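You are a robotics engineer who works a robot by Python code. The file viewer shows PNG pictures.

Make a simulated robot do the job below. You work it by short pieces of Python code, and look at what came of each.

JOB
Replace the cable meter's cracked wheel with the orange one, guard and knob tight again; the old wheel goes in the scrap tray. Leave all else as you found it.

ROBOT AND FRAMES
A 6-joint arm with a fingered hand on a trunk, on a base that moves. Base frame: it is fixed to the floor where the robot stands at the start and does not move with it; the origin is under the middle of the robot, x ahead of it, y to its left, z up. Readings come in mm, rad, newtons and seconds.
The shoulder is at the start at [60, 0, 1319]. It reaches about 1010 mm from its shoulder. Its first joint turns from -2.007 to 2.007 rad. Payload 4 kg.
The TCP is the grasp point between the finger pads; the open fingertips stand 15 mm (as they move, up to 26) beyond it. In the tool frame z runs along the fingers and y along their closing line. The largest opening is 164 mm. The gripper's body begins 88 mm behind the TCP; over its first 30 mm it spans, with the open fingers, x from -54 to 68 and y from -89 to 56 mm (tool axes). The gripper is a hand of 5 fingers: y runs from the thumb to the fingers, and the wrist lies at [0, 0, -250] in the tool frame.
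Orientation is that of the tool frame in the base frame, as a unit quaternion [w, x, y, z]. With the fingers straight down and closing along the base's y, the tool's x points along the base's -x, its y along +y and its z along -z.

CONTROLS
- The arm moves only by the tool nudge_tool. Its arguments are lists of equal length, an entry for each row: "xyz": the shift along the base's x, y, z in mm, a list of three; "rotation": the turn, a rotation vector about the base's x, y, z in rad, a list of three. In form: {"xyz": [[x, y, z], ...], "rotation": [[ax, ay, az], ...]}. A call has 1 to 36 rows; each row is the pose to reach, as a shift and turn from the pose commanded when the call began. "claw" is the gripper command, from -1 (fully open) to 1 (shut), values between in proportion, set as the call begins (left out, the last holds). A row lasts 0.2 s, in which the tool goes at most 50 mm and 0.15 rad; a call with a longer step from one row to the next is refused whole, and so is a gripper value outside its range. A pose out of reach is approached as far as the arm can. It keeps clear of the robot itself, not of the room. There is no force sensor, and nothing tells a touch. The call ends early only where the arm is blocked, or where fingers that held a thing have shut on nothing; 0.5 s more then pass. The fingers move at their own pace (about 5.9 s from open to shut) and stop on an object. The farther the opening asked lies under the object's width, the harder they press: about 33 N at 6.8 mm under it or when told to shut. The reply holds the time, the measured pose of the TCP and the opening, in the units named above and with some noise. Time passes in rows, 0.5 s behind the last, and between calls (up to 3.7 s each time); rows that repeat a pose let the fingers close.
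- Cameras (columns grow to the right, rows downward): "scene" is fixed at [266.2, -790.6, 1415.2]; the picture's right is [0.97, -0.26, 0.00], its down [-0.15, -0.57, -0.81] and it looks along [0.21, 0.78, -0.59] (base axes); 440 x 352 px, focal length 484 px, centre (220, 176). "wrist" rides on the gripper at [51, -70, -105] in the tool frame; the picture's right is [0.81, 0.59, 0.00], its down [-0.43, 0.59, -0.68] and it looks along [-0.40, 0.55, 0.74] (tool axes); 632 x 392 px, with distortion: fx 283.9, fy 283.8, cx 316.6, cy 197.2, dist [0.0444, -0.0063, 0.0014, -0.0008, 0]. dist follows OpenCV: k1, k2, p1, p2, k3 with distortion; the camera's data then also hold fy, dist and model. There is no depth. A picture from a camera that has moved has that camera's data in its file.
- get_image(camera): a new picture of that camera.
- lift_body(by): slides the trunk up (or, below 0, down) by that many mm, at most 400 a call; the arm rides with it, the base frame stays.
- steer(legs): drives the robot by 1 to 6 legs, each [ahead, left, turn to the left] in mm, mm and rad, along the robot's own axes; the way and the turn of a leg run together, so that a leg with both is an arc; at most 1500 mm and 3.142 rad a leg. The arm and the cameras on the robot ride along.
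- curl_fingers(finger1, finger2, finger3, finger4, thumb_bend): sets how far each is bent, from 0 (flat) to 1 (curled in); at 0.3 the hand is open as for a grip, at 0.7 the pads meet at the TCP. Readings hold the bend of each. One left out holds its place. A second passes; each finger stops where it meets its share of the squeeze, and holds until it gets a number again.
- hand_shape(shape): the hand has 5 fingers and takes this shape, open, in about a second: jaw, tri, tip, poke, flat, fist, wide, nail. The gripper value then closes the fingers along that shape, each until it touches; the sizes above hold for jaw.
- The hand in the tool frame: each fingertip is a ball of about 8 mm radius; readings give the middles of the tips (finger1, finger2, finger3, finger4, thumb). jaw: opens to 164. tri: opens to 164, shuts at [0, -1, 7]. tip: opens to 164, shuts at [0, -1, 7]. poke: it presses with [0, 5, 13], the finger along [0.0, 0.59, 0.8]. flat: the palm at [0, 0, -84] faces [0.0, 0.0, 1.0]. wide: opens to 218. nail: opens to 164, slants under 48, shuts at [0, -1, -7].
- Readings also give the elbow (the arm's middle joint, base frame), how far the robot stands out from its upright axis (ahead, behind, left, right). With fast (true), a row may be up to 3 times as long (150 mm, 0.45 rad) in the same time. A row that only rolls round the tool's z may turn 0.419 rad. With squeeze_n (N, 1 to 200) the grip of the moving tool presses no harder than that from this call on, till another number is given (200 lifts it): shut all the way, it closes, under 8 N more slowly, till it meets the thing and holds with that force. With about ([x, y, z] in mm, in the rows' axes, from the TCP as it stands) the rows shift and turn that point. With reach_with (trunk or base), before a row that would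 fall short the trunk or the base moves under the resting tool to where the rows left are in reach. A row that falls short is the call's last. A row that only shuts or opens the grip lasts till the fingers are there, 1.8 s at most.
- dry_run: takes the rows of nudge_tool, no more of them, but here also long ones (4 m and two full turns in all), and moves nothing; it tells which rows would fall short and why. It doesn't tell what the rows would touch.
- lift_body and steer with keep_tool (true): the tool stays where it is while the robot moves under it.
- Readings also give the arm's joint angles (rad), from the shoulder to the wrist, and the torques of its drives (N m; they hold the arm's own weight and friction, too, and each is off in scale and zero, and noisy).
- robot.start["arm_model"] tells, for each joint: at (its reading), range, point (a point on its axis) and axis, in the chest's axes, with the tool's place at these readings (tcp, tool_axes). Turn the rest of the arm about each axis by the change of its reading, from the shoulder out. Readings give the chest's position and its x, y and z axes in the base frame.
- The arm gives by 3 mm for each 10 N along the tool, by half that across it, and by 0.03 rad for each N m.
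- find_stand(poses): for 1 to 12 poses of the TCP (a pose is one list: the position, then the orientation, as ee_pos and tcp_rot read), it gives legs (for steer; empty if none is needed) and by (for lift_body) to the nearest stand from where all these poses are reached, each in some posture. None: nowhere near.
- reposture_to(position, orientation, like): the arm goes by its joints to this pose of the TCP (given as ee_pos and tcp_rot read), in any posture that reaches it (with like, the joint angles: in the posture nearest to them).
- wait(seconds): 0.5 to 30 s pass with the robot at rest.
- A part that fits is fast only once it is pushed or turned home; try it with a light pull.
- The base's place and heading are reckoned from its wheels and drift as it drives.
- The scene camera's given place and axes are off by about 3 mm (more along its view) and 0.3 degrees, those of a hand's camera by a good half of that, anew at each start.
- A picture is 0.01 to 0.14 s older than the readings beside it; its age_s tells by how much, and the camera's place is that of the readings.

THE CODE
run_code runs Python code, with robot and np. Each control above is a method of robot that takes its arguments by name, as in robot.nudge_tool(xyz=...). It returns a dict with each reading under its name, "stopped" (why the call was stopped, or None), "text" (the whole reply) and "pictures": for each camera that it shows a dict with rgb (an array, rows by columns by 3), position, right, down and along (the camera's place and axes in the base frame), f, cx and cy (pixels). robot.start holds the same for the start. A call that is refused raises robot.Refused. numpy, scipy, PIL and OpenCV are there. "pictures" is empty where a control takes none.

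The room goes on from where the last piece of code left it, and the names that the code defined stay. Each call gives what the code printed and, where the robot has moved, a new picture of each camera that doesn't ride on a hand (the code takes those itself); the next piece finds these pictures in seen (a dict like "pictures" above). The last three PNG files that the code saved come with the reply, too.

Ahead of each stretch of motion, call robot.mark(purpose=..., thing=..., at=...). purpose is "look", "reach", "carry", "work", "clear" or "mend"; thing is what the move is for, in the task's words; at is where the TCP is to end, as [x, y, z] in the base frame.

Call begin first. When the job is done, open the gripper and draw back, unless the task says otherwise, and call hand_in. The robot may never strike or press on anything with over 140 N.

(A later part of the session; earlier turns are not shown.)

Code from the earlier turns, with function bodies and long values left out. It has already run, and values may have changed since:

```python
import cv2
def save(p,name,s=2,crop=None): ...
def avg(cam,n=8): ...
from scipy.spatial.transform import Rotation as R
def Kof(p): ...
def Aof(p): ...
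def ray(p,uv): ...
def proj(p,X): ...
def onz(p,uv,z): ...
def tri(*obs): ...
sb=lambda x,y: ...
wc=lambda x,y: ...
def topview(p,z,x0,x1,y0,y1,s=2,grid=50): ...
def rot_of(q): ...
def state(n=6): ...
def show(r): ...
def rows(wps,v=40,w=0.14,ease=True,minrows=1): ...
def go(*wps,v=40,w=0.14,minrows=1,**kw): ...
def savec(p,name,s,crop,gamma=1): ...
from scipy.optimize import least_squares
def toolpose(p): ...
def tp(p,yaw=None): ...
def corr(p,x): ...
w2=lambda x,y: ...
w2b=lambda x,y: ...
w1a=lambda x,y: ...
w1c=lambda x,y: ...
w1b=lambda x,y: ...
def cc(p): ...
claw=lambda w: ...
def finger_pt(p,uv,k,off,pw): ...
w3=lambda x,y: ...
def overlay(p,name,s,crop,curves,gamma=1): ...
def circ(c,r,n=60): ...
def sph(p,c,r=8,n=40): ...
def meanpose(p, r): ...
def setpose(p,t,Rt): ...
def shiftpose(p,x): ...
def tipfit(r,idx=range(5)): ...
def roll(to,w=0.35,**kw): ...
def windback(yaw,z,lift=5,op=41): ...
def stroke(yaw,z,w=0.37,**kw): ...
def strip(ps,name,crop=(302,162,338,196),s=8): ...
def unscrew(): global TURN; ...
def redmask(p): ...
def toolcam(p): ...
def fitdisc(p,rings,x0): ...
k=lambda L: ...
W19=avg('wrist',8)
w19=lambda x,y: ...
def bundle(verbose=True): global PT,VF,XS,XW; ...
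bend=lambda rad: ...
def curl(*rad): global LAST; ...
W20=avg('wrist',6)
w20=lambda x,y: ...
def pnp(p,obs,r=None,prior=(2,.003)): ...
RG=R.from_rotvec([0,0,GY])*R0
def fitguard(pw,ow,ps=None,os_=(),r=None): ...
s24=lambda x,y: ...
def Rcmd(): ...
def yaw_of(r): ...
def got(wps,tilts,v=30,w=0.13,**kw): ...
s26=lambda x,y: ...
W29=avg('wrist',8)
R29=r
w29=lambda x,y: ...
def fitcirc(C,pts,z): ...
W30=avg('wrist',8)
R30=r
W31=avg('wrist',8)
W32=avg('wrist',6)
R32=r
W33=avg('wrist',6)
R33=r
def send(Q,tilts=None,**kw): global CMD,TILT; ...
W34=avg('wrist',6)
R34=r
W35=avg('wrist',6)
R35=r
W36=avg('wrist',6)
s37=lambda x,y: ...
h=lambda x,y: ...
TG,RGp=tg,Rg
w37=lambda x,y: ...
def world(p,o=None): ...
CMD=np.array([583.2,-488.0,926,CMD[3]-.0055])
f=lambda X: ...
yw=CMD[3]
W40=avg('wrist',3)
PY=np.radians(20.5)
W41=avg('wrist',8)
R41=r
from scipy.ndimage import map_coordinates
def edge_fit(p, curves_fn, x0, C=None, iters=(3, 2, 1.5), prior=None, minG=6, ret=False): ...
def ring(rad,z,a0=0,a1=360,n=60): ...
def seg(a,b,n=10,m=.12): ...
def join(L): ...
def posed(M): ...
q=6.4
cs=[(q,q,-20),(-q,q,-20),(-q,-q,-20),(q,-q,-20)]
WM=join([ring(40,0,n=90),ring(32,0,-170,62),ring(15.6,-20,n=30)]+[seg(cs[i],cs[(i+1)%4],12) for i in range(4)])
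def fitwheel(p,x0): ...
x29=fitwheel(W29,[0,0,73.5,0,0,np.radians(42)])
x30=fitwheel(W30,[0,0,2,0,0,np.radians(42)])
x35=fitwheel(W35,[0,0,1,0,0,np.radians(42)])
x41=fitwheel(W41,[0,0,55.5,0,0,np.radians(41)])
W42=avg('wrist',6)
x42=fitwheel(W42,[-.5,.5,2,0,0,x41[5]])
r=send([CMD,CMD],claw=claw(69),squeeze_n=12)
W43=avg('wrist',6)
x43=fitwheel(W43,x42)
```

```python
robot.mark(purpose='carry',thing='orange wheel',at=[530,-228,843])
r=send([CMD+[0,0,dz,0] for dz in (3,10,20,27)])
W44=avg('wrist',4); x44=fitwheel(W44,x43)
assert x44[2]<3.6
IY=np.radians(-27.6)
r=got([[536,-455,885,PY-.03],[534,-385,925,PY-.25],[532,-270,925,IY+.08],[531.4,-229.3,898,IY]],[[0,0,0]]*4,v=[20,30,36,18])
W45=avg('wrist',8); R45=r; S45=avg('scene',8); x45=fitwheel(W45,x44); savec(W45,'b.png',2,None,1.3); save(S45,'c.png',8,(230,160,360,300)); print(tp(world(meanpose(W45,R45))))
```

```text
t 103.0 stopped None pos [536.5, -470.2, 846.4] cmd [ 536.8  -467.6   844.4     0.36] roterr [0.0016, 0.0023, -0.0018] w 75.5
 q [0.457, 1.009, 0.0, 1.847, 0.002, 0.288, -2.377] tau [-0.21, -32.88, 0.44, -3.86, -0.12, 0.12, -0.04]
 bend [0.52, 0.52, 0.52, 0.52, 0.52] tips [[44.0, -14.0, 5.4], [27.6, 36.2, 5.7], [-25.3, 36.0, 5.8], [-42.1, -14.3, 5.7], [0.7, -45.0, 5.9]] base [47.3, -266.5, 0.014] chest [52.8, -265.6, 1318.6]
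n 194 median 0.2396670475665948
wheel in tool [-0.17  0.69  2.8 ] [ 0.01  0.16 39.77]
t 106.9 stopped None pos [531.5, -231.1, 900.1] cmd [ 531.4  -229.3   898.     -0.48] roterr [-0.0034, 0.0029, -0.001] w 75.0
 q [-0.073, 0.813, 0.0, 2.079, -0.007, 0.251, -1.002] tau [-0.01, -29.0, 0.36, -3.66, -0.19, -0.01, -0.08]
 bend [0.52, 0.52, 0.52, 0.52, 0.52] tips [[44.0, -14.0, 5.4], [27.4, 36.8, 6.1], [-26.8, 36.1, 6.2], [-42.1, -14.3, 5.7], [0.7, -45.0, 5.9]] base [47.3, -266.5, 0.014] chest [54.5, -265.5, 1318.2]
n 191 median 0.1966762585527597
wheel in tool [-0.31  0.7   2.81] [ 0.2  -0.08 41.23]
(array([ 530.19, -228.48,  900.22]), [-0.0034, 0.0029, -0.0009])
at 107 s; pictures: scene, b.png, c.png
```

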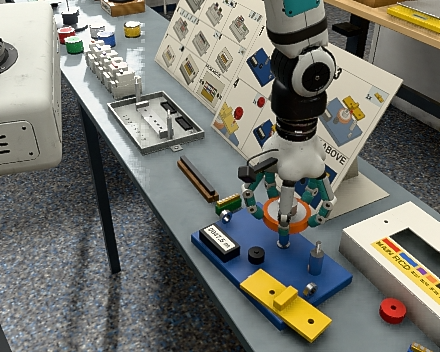

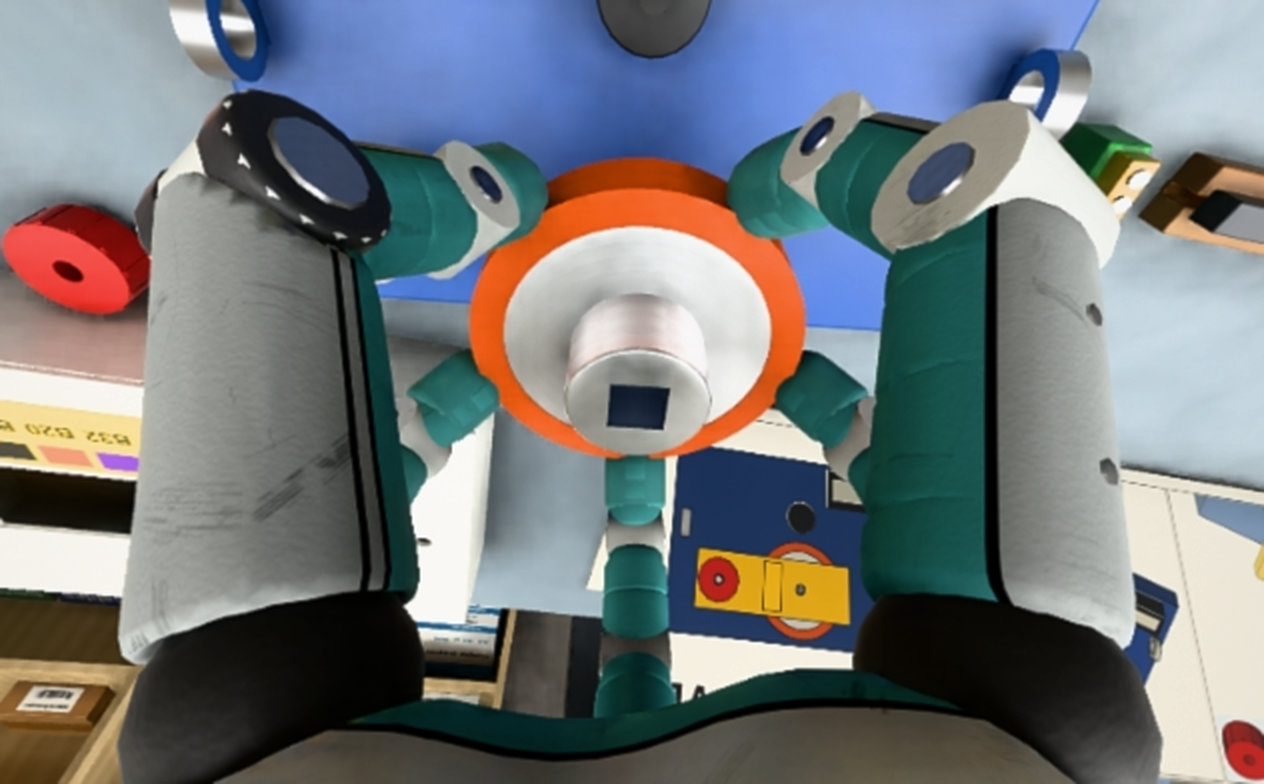

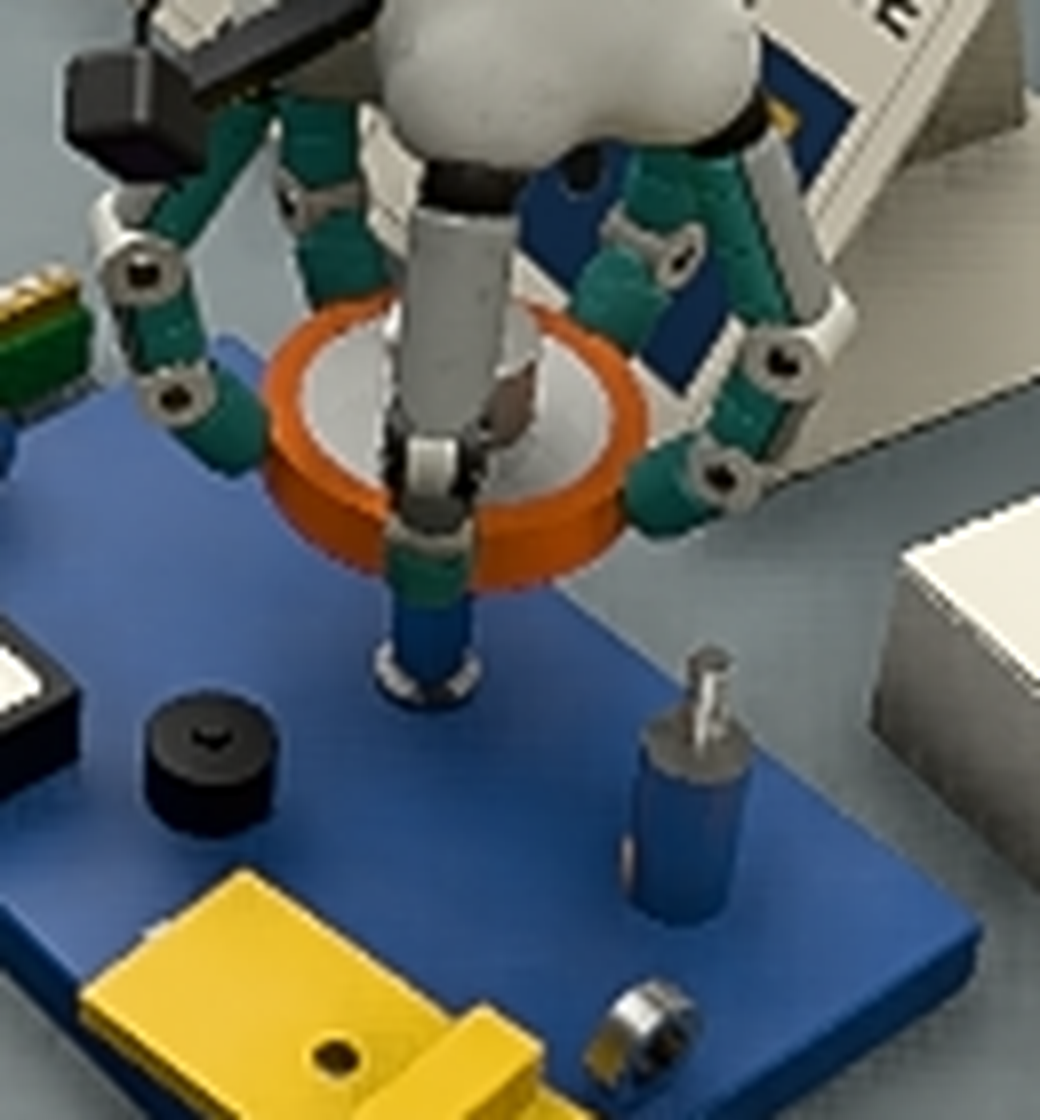

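```python
def shifted(M,d): return M[0]+d,M[1]
MM=join([shifted(ring(12.8,-18.5,110,250,40),[62,0,0]),seg((-43.7,-110,0),(-43.7,115,0),120,0),seg((-40,118,0),(110,118,0),80,0)])
AXW=np.array([529.8,-228.1,819.6])
def meter_guess(p):
    t,Rt=toolpose(p); Rm=Rt.inv()*RG; z=Rm.apply([0,0,1]); Rx=R.from_rotvec([-z[1],z[0],0]); return np.r_[Rt.inv().apply(AXW-t),-z[1],z[0],(Rx.inv()*Rm).as_rotvec()[2]]
def fitmeter(p,pw,M=MM,draw=None):
    x0=meter_guess(pw); C=toolcam(p); U=proj(C,posed(M)(x0)[0]); a=cv2.GaussianBlur(p['rgb'],(3,3),0).astype(float)
    blue=((a[...,2]>1.35*a[...,0])&(a[...,2]>1.2*a[...,1])).astype(np.uint8); blue=cv2.dilate(blue,np.ones((7,7),np.uint8))
    ins=(U[:,0]>2)&(U[:,0]<630)&(U[:,1]>2)&(U[:,1]<390); ok=ins.copy(); ok[ins]=blue[U[ins,1].astype(int),U[ins,0].astype(int)]>0
    M2=(M[0][ok],M[1][ok]); x=edge_fit(p,posed(M2),x0,C,iters=(4,2,1.5),prior=np.array([3,3,1,.0012,.0012,.01]))
    print('meter',x[:3],np.degrees(x[3:]),'guess',x0[:3],np.degrees(x0[3:]))
    if draw: overlay(setpose(p,np.zeros(3),R.identity()),draw,2,(0,0,632,392),[posed(M2)(x)[0]])
    return x
def rel(xm,xw,dz=0):
    Rm=R.from_rotvec([xm[3],xm[4],0])*R.from_rotvec([0,0,xm[5]]); Rw=R.from_rotvec([xw[3],xw[4],0])
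    return Rm.inv().apply(xw[:3]+Rw.apply([0,0,dz])-xm[:3]),np.degrees(xw[5]-xm[5])%90
x33=fitwheel(W33,[0,0,47,0,0,np.radians(42)]); x32=fitwheel(W32,x30); x31=fitwheel(W31,x30); x34=fitwheel(W34,x35)
for p,r,xw in ((W29,R29,x29),(W33,R33,x33),(W30,R30,x30),(W32,R32,x32),(W34,R34,x34),(W35,R35,x35)):
    xm=fitmeter(p,meanpose(p,r),draw='a.png' if p is W33 else None); print('   wheel in meter',*rel(xm,xw))
xm=fitmeter(W45,world(meanpose(W45,R45)),draw='b.png'); print('NOW wheel in meter',*rel(xm,x45))
```

```text
n 189 median 0.17001053187695384
wheel in tool [-0.52  0.29 47.96] [ 0.12  0.12 41.45]
n 191 median 0.1829716589034224
wheel in tool [-0.8   0.75  3.25] [-0.14 -0.03 42.74]
n 186 median 0.16110748439968026
wheel in tool [-0.57  0.69  2.45] [ 0.03 -0.16 42.27]
n 203 median 0.13262947685631507
wheel in tool [-2.19  0.75  1.78] [-0.05 -0.22 41.79]
n 130 median 0.13006393908965358
meter [-1.13  1.85 95.42] [ -0.1    0.92 -48.43] guess [ 0.2  -0.09 94.14] [ -0.11  -0.06 -48.11]
   wheel in meter [  1.76  -0.61 -21.72] 1.035951067113018
n 90 median 0.10766515372101615
meter [ 0.03  2.22 69.6 ] [ -0.13   0.29 -48.2 ] guess [ 1.63  0.49 67.69] [ -0.14  -0.08 -48.11]
   wheel in meter [  1.11  -1.58 -21.64] 89.64328347185017
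n 38 median 0.12280275432710898
meter [-1.15  3.06 24.75] [ -0.14   0.79 -48.75] guess [ 0.08  0.22 23.29] [ -0.15  -0.18 -48.12]
   wheel in meter [  2.26  -0.79 -21.84] 0.6670286986483944
n 56 median 0.23453813326454231
meter [-2.69  1.13 36.9 ] [ -0.13  -0.21 -46.78] guess [-1.28  0.65 37.27] [ -0.15  -0.21 -48.11]
   wheel in meter [  1.43   1.08 -33.66] 89.52395281092113
n 43 median 0.1117634624666177
meter [-1.47  2.1  22.67] [ -0.14   0.12 -48.28] guess [-0.25  1.43 22.1 ] [ -0.14  -0.18 -48.11]
   wheel in meter [  0.52  -1.37 -20.9 ] 0.07484165526719266
n 41 median 0.19818825361100526
meter [-1.07  2.4  22.86] [ -0.12  -0.09 -47.67] guess [-0.08  1.77 22.06] [ -0.13  -0.11 -48.12]
   wheel in meter [  0.92  -1.54 -21.84] 89.63065562403878
n 84 median 0.1364092641095472
meter [-0.64  0.75 81.07] [ -0.23   0.85 -49.86] guess [ 0.44  0.51 80.62] [ -0.25  -0.06 -49.31]
NOW wheel in meter [  0.76   1.32 -78.25] 1.0827421896669875
at 107 s; pictures: a.png, b.png
```

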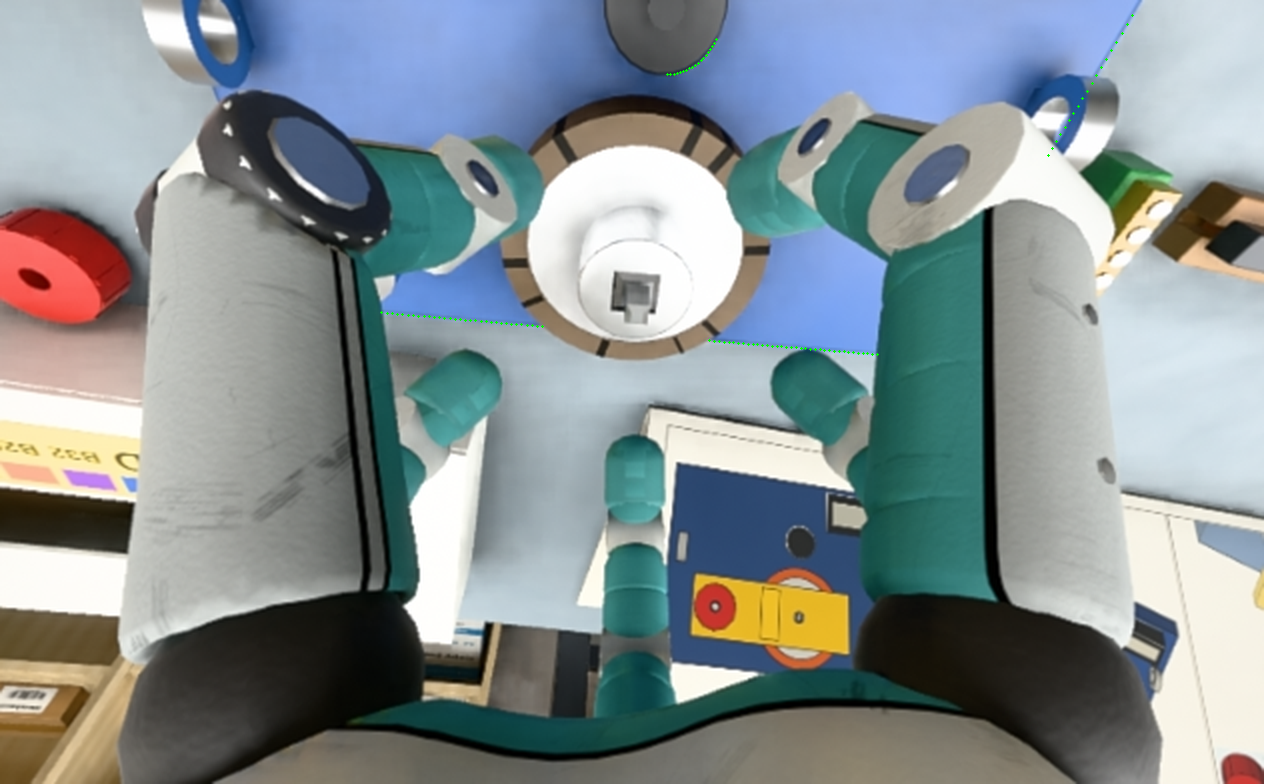

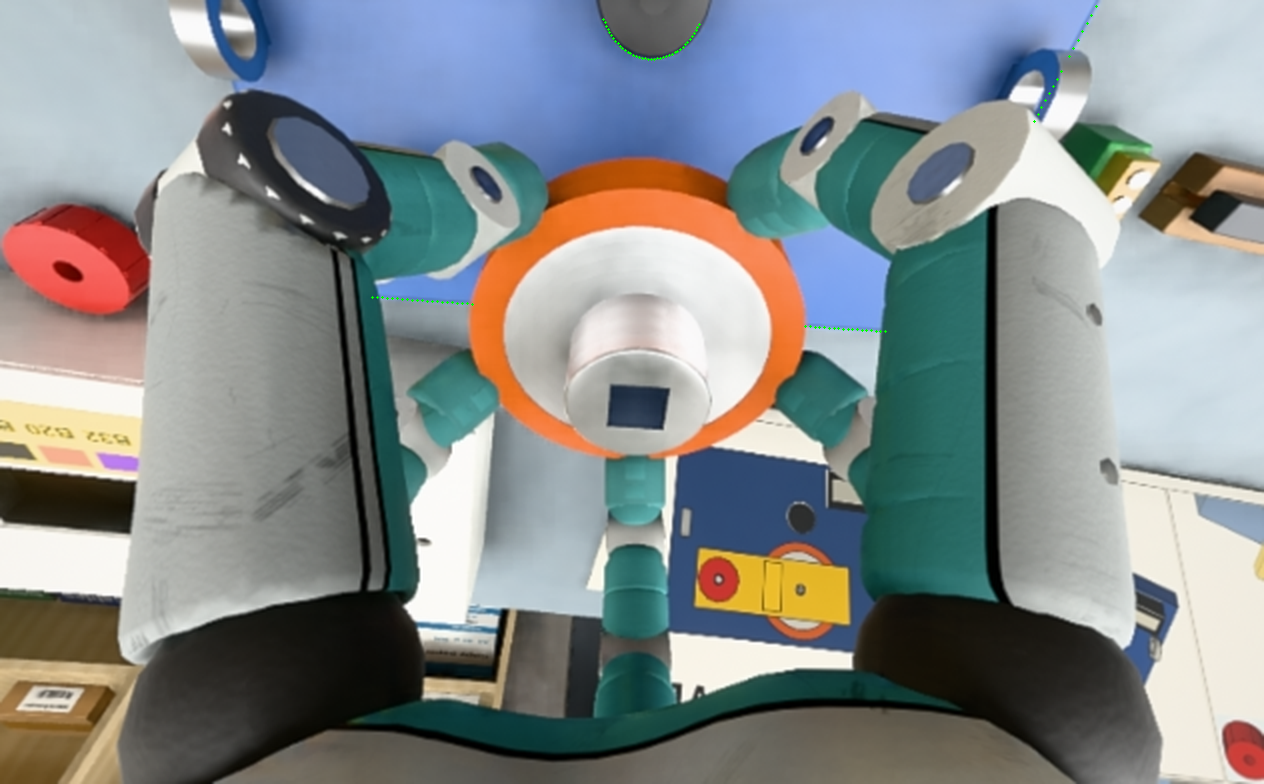

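```python
MR=shifted(ring(12.8,-18.5,105,255,60),[62,0,0])
MM2=join([MR,seg((-43.7,-88,0),(-43.7,-62,0),15,0),seg((-43.7,72,0),(-43.7,92,0),15,0)])
def fitmeter2(p,pw,M=MM2,draw=None):
    x0=meter_guess(pw); x=edge_fit(p,posed(M),x0,toolcam(p),iters=(4,2,1.5),prior=np.array([3,3,.7,1e-5,1e-5,.003]))
    print('meter',x[:3],np.degrees(x[3:]),'guess',x0[:3],np.degrees(x0[3:]))
    if draw: overlay(setpose(p,np.zeros(3),R.identity()),draw,2,(0,0,632,392),[posed(M)(x)[0]])
    return x
for p,r_,xw in ((W29,R29,x29),(W33,R33,x33),(W30,R30,x30),(W32,R32,x32),(W35,R35,x35)):
    xm=fitmeter2(p,meanpose(p,r_)); print('   wheel in meter',*rel(xm,xw))
xm=fitmeter2(W45,world(meanpose(W45,R45))); print('NOW wheel in meter',*rel(xm,x45))
r=go([531.2,-229.3,875.5,IY],v=9)
W46=avg('wrist',8); R46=r; S46=avg('scene',8); x46=fitwheel(W46,x45); print(tp(world(meanpose(W46,R46))))
xm=fitmeter2(W46,world(meanpose(W46,R46)),draw='b.png'); print('NOW wheel in meter',*rel(xm,x46))
```

```text
n 80 median 0.16632791922687754
meter [-1.24  1.98 96.2 ] [ -0.11  -0.06 -47.98] guess [ 0.2  -0.09 94.14] [ -0.11  -0.06 -48.11]
   wheel in meter [  1.68  -0.9  -22.52] 0.5857838593863391
n 79 median 0.21831466992862586
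meter [-1.22  2.2  70.82] [ -0.14  -0.08 -48.01] guess [ 1.63  0.49 67.69] [ -0.14  -0.08 -48.11]
   wheel in meter [  1.82  -0.74 -22.86] 89.46186661654231
n 62 median 0.34637461103323103
meter [-0.26 -1.81 13.65] [ -0.15  -0.18 -47.53] guess [ 0.08  0.22 23.29] [ -0.15  -0.18 -48.12]
   wheel in meter [ -2.15   1.53 -10.74] 89.4425560947672
n 60 median 0.2218972859353865
meter [-4.12 -3.2  30.48] [ -0.15  -0.21 -43.63] guess [-1.28  0.65 37.27] [ -0.15  -0.21 -48.11]
   wheel in meter [ -0.44   5.13 -27.24] 86.37155976830769
n 62 median 0.24693732878707225
meter [ 0.25 -2.31  8.58] [ -0.13  -0.11 -48.16] guess [-0.08  1.77 22.06] [ -0.13  -0.11 -48.12]
   wheel in meter [-3.42  0.62 -7.56] 0.1152187849205859
n 87 median 0.21033108219776625
meter [-1.44  0.86 82.36] [ -0.25  -0.06 -49.4 ] guess [ 0.44  0.51 80.62] [ -0.25  -0.06 -49.31]
NOW wheel in meter [  0.54   0.93 -79.56] 0.6234557457650425
t 108.0 stopped None pos [531.3, -230.0, 878.0] cmd [ 531.2  -229.3   875.5    -0.48] roterr [-0.0034, 0.0029, -0.001] w 75.1
 q [-0.073, 0.873, 0.0, 2.051, -0.01, 0.218, -0.998] tau [-0.63, -28.86, 0.53, -2.68, -0.1, 0.08, -0.01]
 bend [0.52, 0.52, 0.52, 0.52, 0.52] tips [[44.0, -14.0, 5.4], [27.4, 36.8, 6.1], [-26.8, 36.1, 6.2], [-42.1, -14.3, 5.7], [0.7, -45.0, 5.9]] base [47.3, -266.5, 0.014] chest [54.2, -265.7, 1318.3]
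n 193 median 0.19459525325882357
wheel in tool [-0.36  0.63  2.7 ] [ 0.21  0.05 41.41]
(array([ 530.53, -228.26,  877.72]), [-0.0034, 0.0036, -0.0013])
n 78 median 0.1941966171532368
meter [-1.55  1.5  60.82] [ -0.27  -0.09 -49.35] guess [ 0.63  0.08 58.12] [ -0.27  -0.09 -49.33]
NOW wheel in meter [  1.16   0.44 -58.12] 0.7569322887851939
at 108 s; pictures: scene, b.png
```

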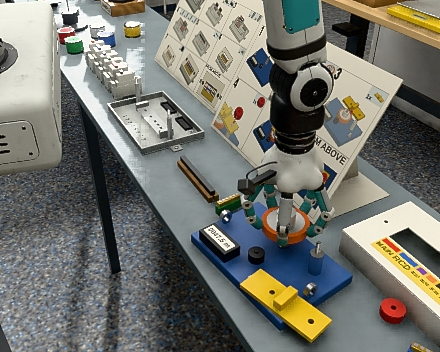

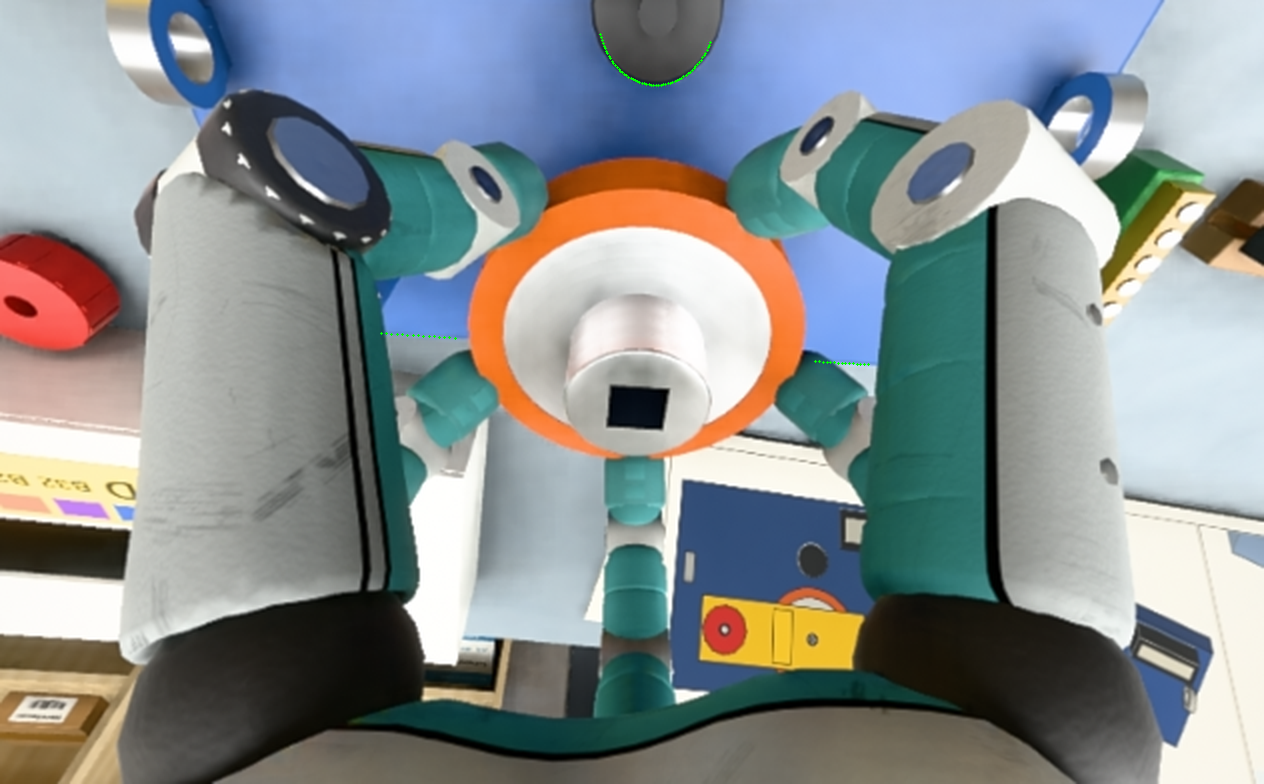

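```python
IY+=np.radians(.5); ix,iy=531.1,-230.6
r=send([[ix,iy,z,IY] for z in (875,873,871,869,867,865)])
W47=avg('wrist',6); R47=r; x47=fitwheel(W47,x46); print(tp(world(meanpose(W47,R47))))
xm=fitmeter2(W47,world(meanpose(W47,R47)),draw='b.png'); print('NOW wheel in meter',*rel(xm,x47))
```

```text
t 109.5 stopped None pos [531.1, -230.7, 867.1] cmd [ 531.1  -230.6   865.     -0.47] roterr [-0.0034, 0.0029, -0.0097] w 75.0
 q [-0.072, 0.908, 0.0, 2.035, -0.01, 0.202, -0.998] tau [-1.03, -29.97, 0.68, -2.97, 0.04, -0.04, -0.03]
 bend [0.52, 0.52, 0.52, 0.52, 0.52] tips [[44.0, -14.0, 5.4], [26.4, 36.6, 6.5], [-26.8, 36.1, 6.2], [-42.1, -14.3, 5.7], [0.7, -45.0, 5.9]] base [47.3, -266.5, 0.014] chest [54.5, -265.7, 1318.2]
n 179 median 0.16163106322758256
wheel in tool [-0.35  0.59  2.88] [ 0.06  0.01 40.33]
(array([ 530.67, -228.12,  866.49]), [-0.0034, 0.0033, -0.0103])
n 56 median 0.20550549532209259
meter [-0.82  2.12 47.87] [ -0.26  -0.08 -49.4 ] guess [ 0.72 -0.18 46.9 ] [ -0.26  -0.08 -49.35]
NOW wheel in meter [  1.27  -0.55 -45.  ] 89.73617709388135
at 110 s; pictures: scene, b.png
```

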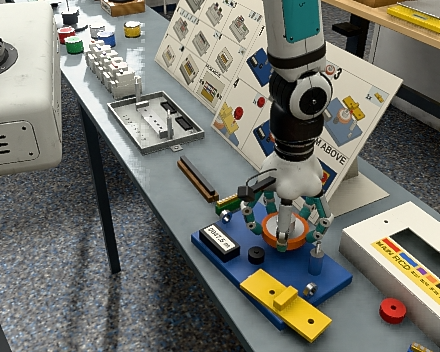

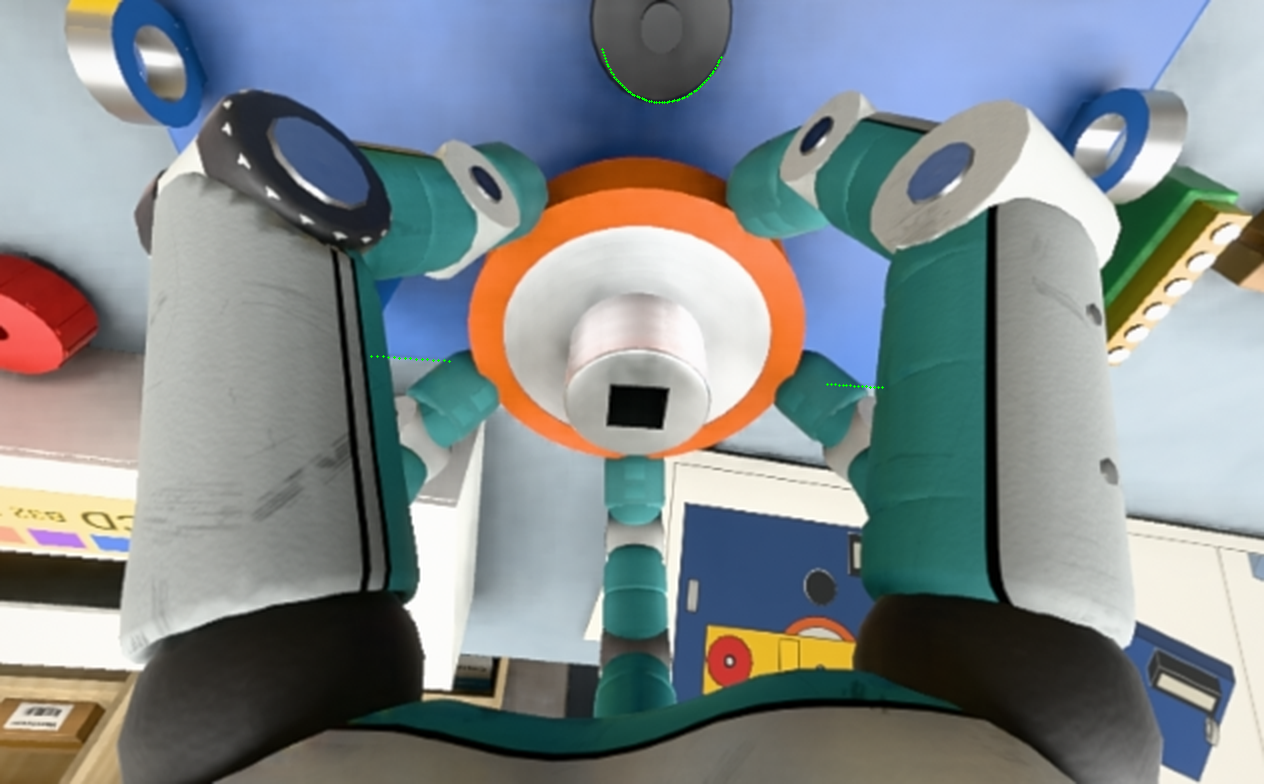

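```python
r=send([[ix,iy,z,IY] for z in (861,855,849,845,842,840,839)])
W48=avg('wrist',6); R48=r; x48=fitwheel(W48,x47); pw=world(meanpose(W48,R48)); print(tp(pw)); t,Rt=toolpose(pw); print('wheel',t+Rt.apply(x48[:3]))
S48=avg('scene',6); savec(W48,'b.png',3,(130,40,500,340),1.3); save(S48,'c.png',8,(230,180,360,300))
```

```text
t 111.1 stopped None pos [530.2, -233.3, 842.5] cmd [ 531.1  -230.6   839.     -0.47] roterr [-0.0015, 0.0024, 0.0005] w 75.0
 q [-0.07, 0.974, 0.0, 1.997, -0.007, 0.173, -1.012] tau [-0.27, -26.65, 0.52, -2.42, -0.01, -0.11, -0.09]
 bend [0.52, 0.52, 0.52, 0.52, 0.52] tips [[44.0, -14.0, 5.4], [26.4, 36.6, 6.5], [-26.5, 35.8, 6.1], [-42.3, -12.0, 6.1], [0.7, -45.0, 5.9]] base [47.3, -266.5, 0.014] chest [54.0, -265.6, 1318.4]
n 192 median 0.12407508370827
wheel in tool [-0.12  0.51  2.58] [ 0.13 -0.16 40.17]
(array([ 529.99, -229.82,  842.59]), [-0.0025, 0.003, -0.0005])
wheel [ 530.33 -229.43  840.01]
at 111 s; pictures: scene, b.png, c.png
```

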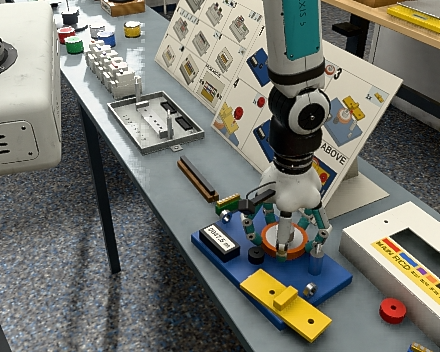

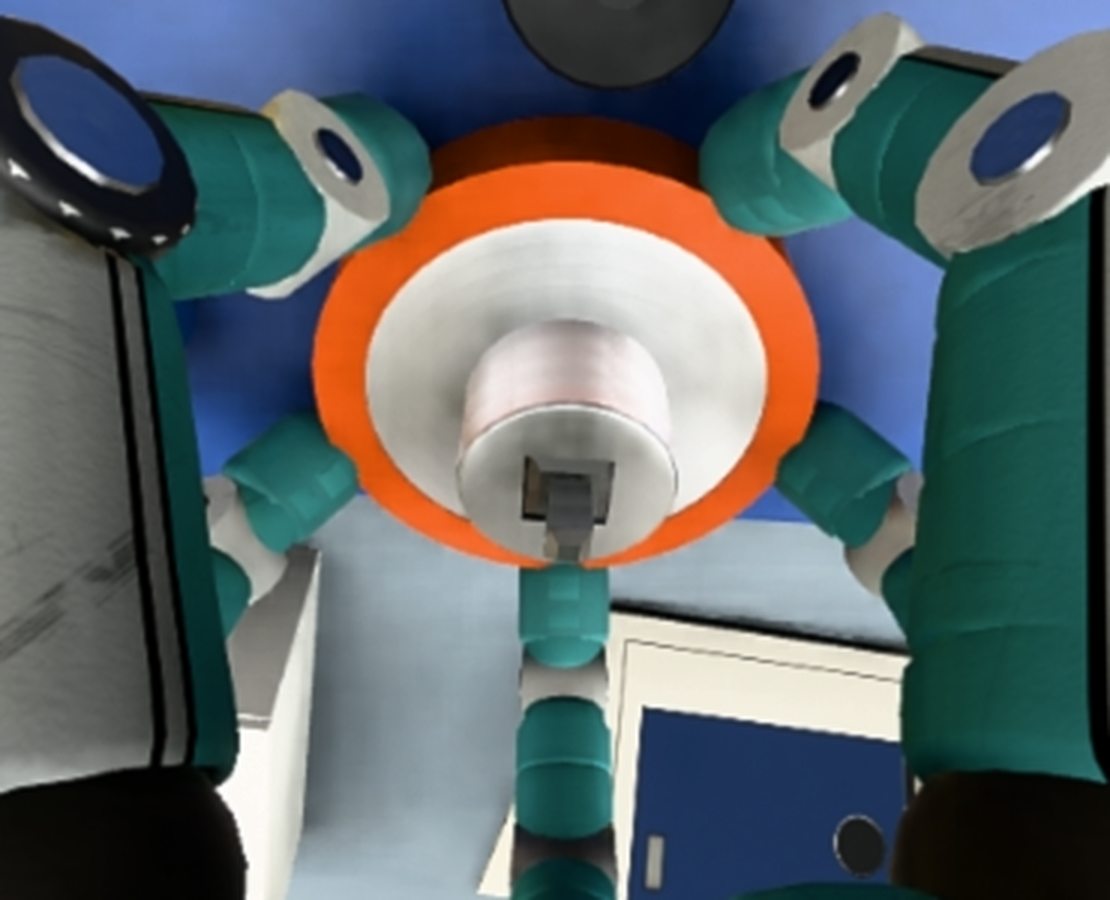

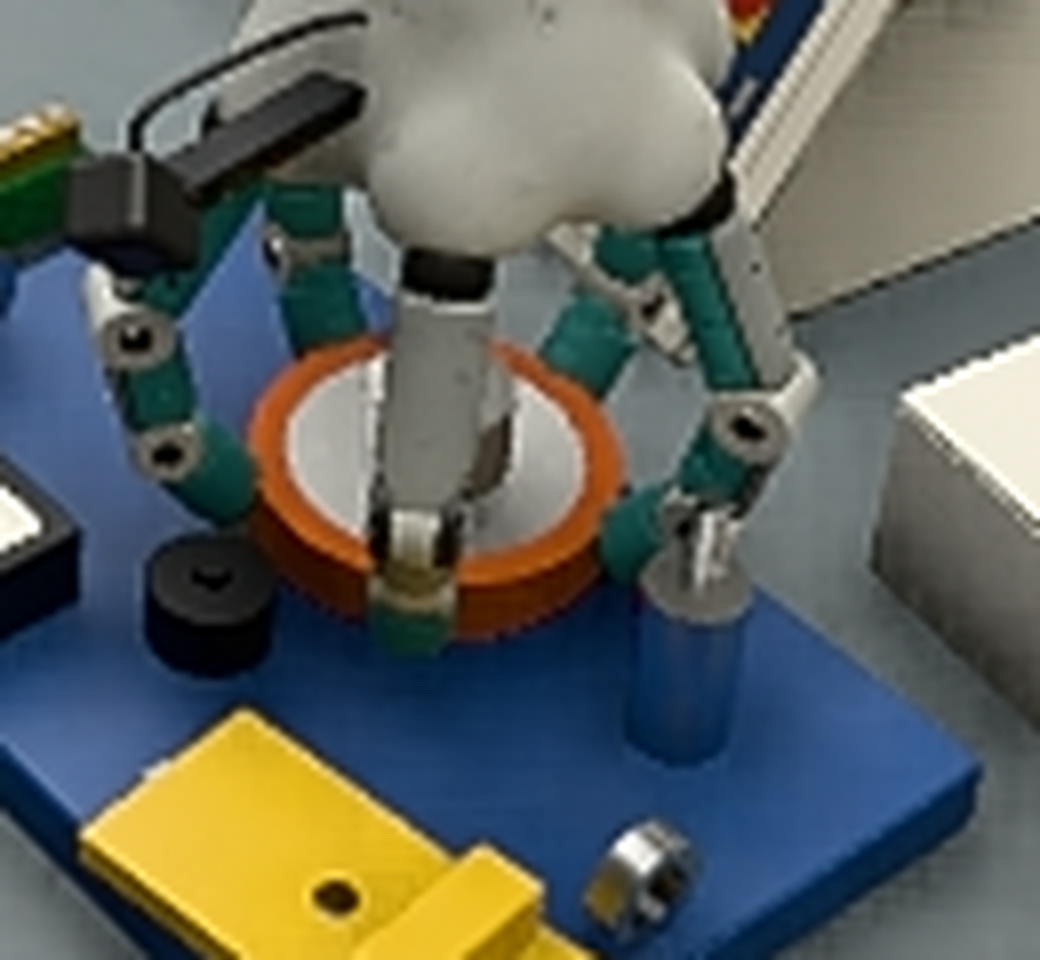

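```python
robot.mark(purpose='clear',thing='orange wheel',at=[530,-229,905])
r=send([[ix,iy,z,IY] for z in (839,841,850,868,888,903)],claw=claw(86))
W49=avg('wrist',6); R49=r
robot.mark(purpose='reach',thing='guard',at=[483,-350,842])
PYG=0.518; ey=np.array([-np.sin(PYG),np.cos(PYG),0]); OFF=np.array([-1.1,1.1,1.7,0])
tgt=TG+2*ey-OFF[:3]
r=got([[505,-275,908,IY+.35],[tgt[0],tgt[1],872,PYG]],[[0,0,0]]*2,v=22,w=.12,claw=claw(46))
W50=avg('wrist',8); R50=r; S50=avg('scene',6); savec(W49,'a.png',1.5,None,1.3); savec(W50,'b.png',2,None,1.3); print(tp(world(meanpose(W50,R50))))
```

```text
t 113.6 stopped None pos [531.3, -231.3, 904.9] cmd [ 531.1  -230.6   903.     -0.47] roterr [-0.0034, 0.0029, 0.0005] w 85.9
 q [-0.07, 0.798, 0.0, 2.086, -0.009, 0.26, -1.011] tau [-0.25, -27.91, 0.68, -3.07, -0.02, 0.16, -0.05]
 bend [0.49, 0.49, 0.49, 0.5, 0.49] tips [[48.1, -16.1, 6.2], [30.6, 41.0, 7.0], [-30.4, 41.1, 6.0], [-48.0, -15.2, 6.4], [-0.5, -51.2, 5.6]] base [47.3, -266.5, 0.014] chest [54.2, -265.6, 1318.2]
t 116.0 stopped None pos [485.4, -352.1, 873.3] cmd [ 484.23 -350.99  872.      0.52] roterr [-0.0014, -0.0024, -0.0043] w 45.5
 q [0.239, 0.855, 0.0, 2.159, -0.003, 0.124, -2.314] tau [0.2, -27.3, 0.66, -1.49, -0.25, -0.04, 0.01]
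 bend [0.59, 0.59, 0.59, 0.59, 0.59] tips [[29.6, -9.8, 5.9], [18.5, 25.1, 6.3], [-18.3, 24.5, 5.9], [-29.2, -10.0, 6.0], [0.2, -29.9, 6.7]] base [47.3, -266.5, 0.014] chest [52.7, -266.1, 1318.0]
(array([ 484.44, -350.3 ,  873.06]), [-0.0019, -0.0023, -0.004])
at 116 s; pictures: scene, a.png, b.png
```

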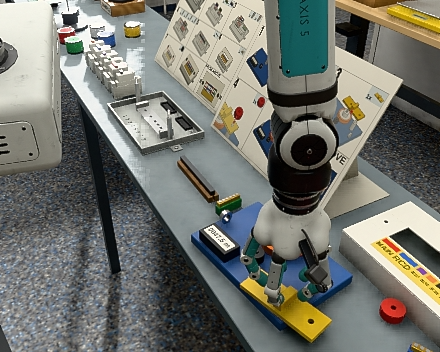

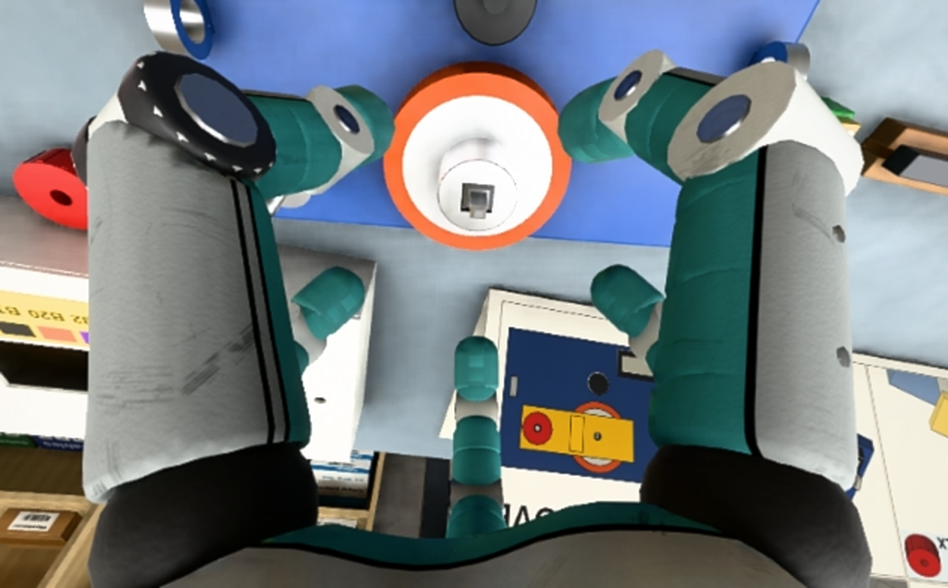

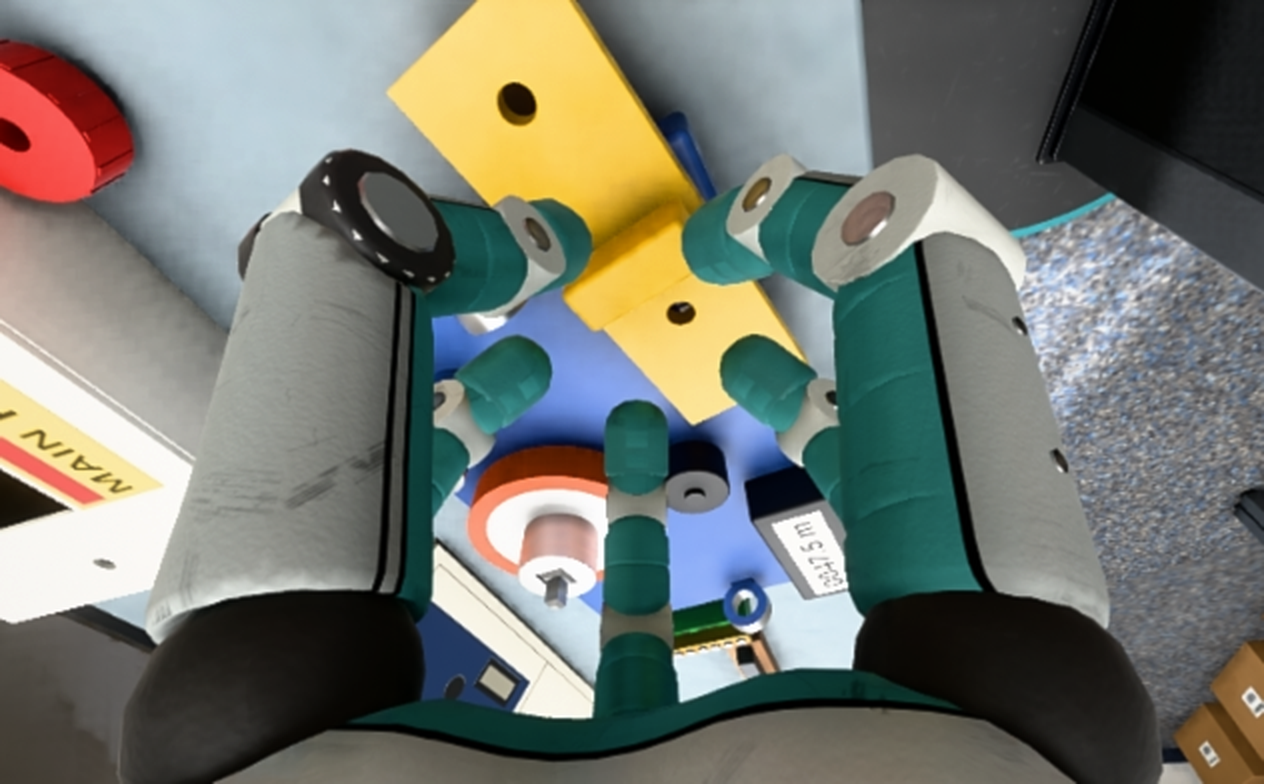

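```python
hw=24.2
GE=join([seg((-hw,-69.3,0),(-hw,-35,0),25),seg((-hw,-69.3,0),(10,-69.3,0),25),seg((hw,-62,0),(hw,-15,0),25),seg((-hw,32,0),(-hw,71.9,0),25),seg((-hw,71.9,0),(0,71.9,0),15),seg((hw,25,0),(hw,62,0),20),
  shifted(ring(4.6,0,n=40),[0,-49,0]),shifted(ring(4.6,0,n=20),[0,25.9,0]),seg((-19.6,-7.5,-15.6),(-19.6,7.5,-15.6),12)])
def fitG(p,x0,draw=None,prior=None,iters=(4,2,1.5)):
    x=edge_fit(p,posed(GE),np.array(x0,float),toolcam(p),iters=iters,prior=prior); print('guard in tool',x[:3],np.degrees(x[3:]))
    if draw: overlay(setpose(p,np.zeros(3),R.identity()),draw,4,(160,0,450,280),[posed(GE)(x)[0]])
    return x
pr=np.array([9,9,9,.002,.002,.1])
g19=fitG(W19,[0,-2,47.5,0,0,0],prior=pr); g20=fitG(W20,[0,-1.4,15.7,0,0,0],prior=pr,draw='a.png'); g50=fitG(W50,[0,-1.5,46.5,0,0,0],'b.png',prior=pr)
```

```text
n 179 median 0.12896148873636593
guard in tool [-0.7  -0.72 47.64] [-0.19  0.38 -0.02]
n 148 median 0.16858728961715466
guard in tool [ 0.11 -1.2  16.1 ] [-0.41  0.63 -0.29]
n 201 median 0.10793300305534052
guard in tool [ 0.38 -1.77 45.91] [-0.48  0.78  0.38]
at 116 s; pictures: a.png, b.png
```

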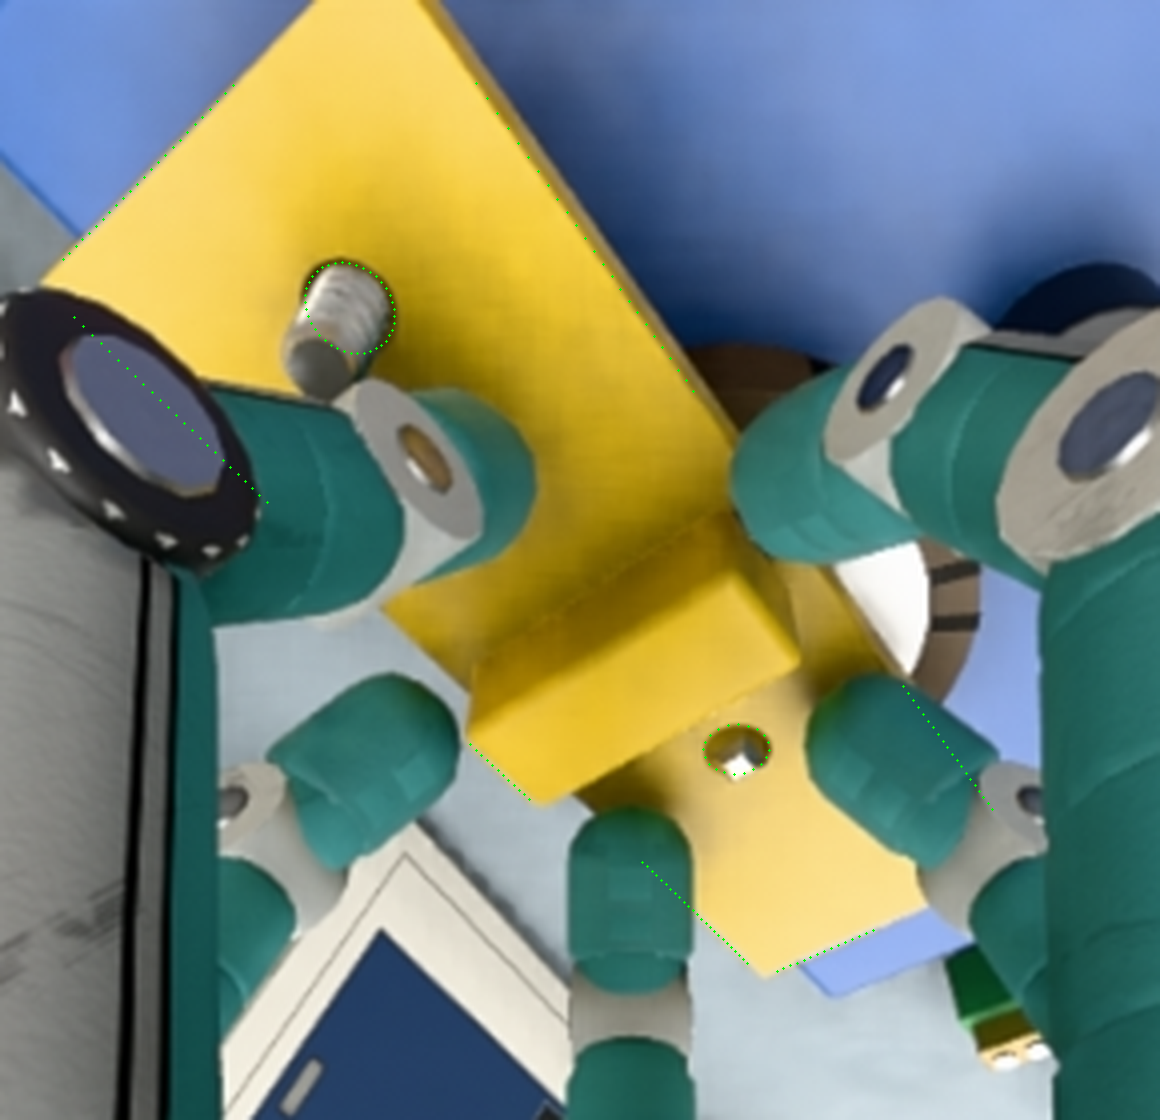

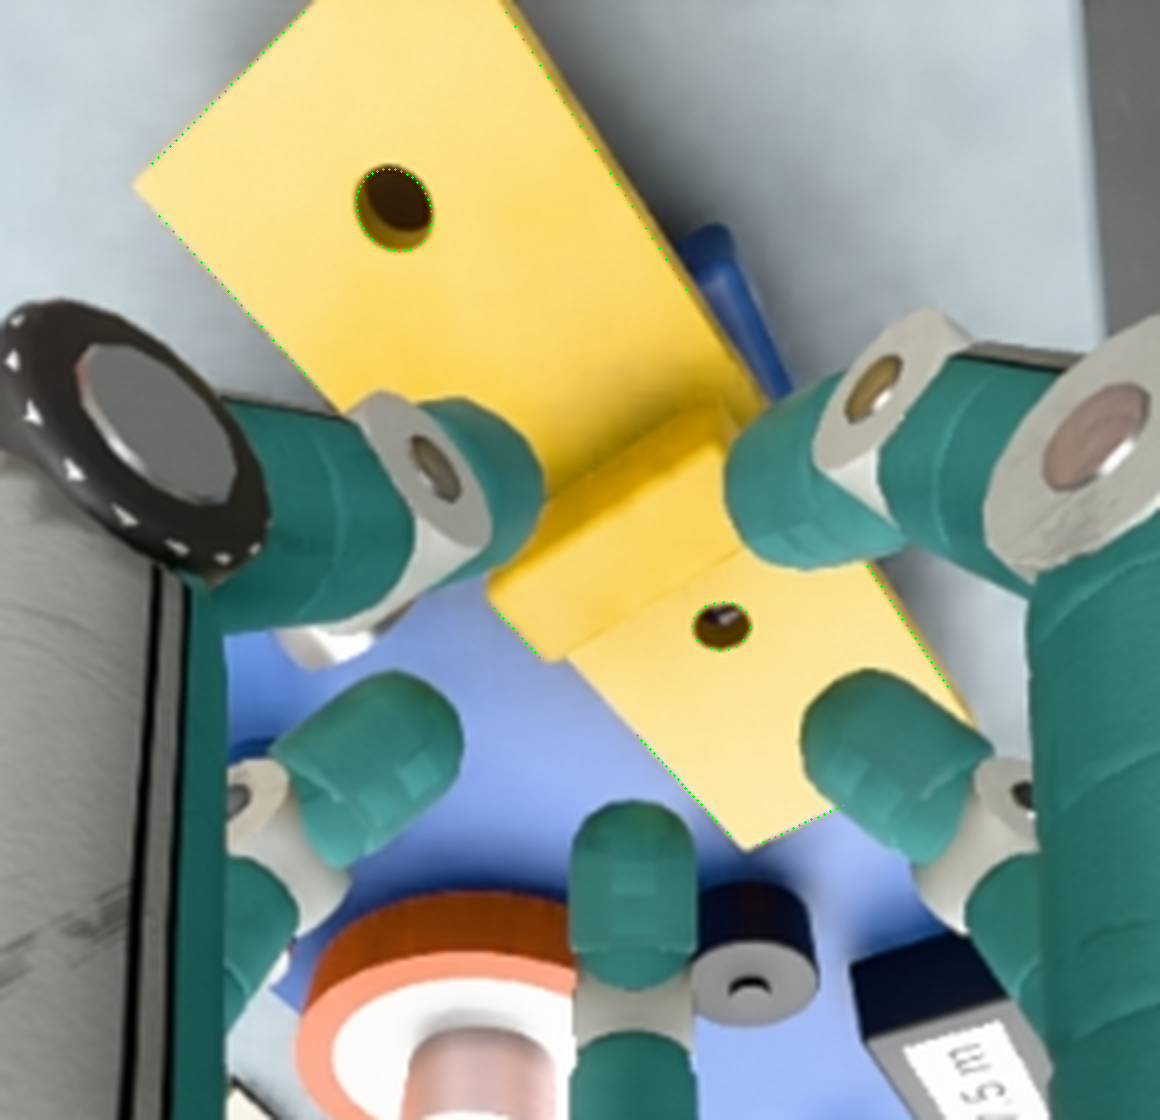

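```python
r=go(CMD+[-.5,-.2,-30,0],v=10,squeeze_n=8)
W51=avg('wrist',6); g51=fitG(W51,[0,-2,16,0,0,0],prior=pr)
r=send([CMD,CMD],claw=claw(6),squeeze_n=8)
W52=avg('wrist',6); g52=fitG(W52,g51,'a.png')
```

```text
t 117.4 stopped None pos [482.5, -351.9, 844.9] cmd [ 483.73 -351.19  842.      0.52] roterr [0.0005, -0.0019, -0.0004] w 45.4
 q [0.241, 0.939, 0.0, 2.117, 0.005, 0.082, -2.323] tau [0.01, -26.91, 0.49, -3.03, -0.16, -0.62, 0.06]
 bend [0.59, 0.59, 0.59, 0.61, 0.59] tips [[29.9, -9.9, 6.4], [18.5, 25.1, 6.3], [-18.3, 24.5, 5.9], [-26.2, -5.8, 5.3], [0.2, -29.9, 6.7]] base [47.3, -266.4, 0.014] chest [52.1, -264.5, 1317.9]
n 146 median 0.15091966916036328
guard in tool [ 0.34 -2.83 17.25] [-0.1   0.03  0.72]
t 118.9 stopped None pos [482.9, -353.3, 844.5] cmd [ 483.73 -351.19  842.      0.52] roterr [0.0, 0.0, -0.0004] w 19.6
 q [0.241, 0.942, 0.0, 2.115, -0.007, 0.084, -2.313] tau [0.33, -28.78, 0.59, -1.87, -0.22, -0.3, 0.06]
 bend [0.61, 0.67, 0.67, 0.62, 0.67] tips [[25.9, -7.4, 6.0], [7.2, 12.2, 6.1], [-7.1, 12.3, 6.2], [-25.5, -4.9, 4.2], [-0.1, -14.3, 6.4]] base [47.3, -266.5, 0.014] chest [51.6, -265.1, 1317.7]
n 133 median 0.30467271392445544
guard in tool [ 2.   -2.76  9.63] [1.99 5.99 1.94]
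at 119 s; pictures: scene, a.png
```

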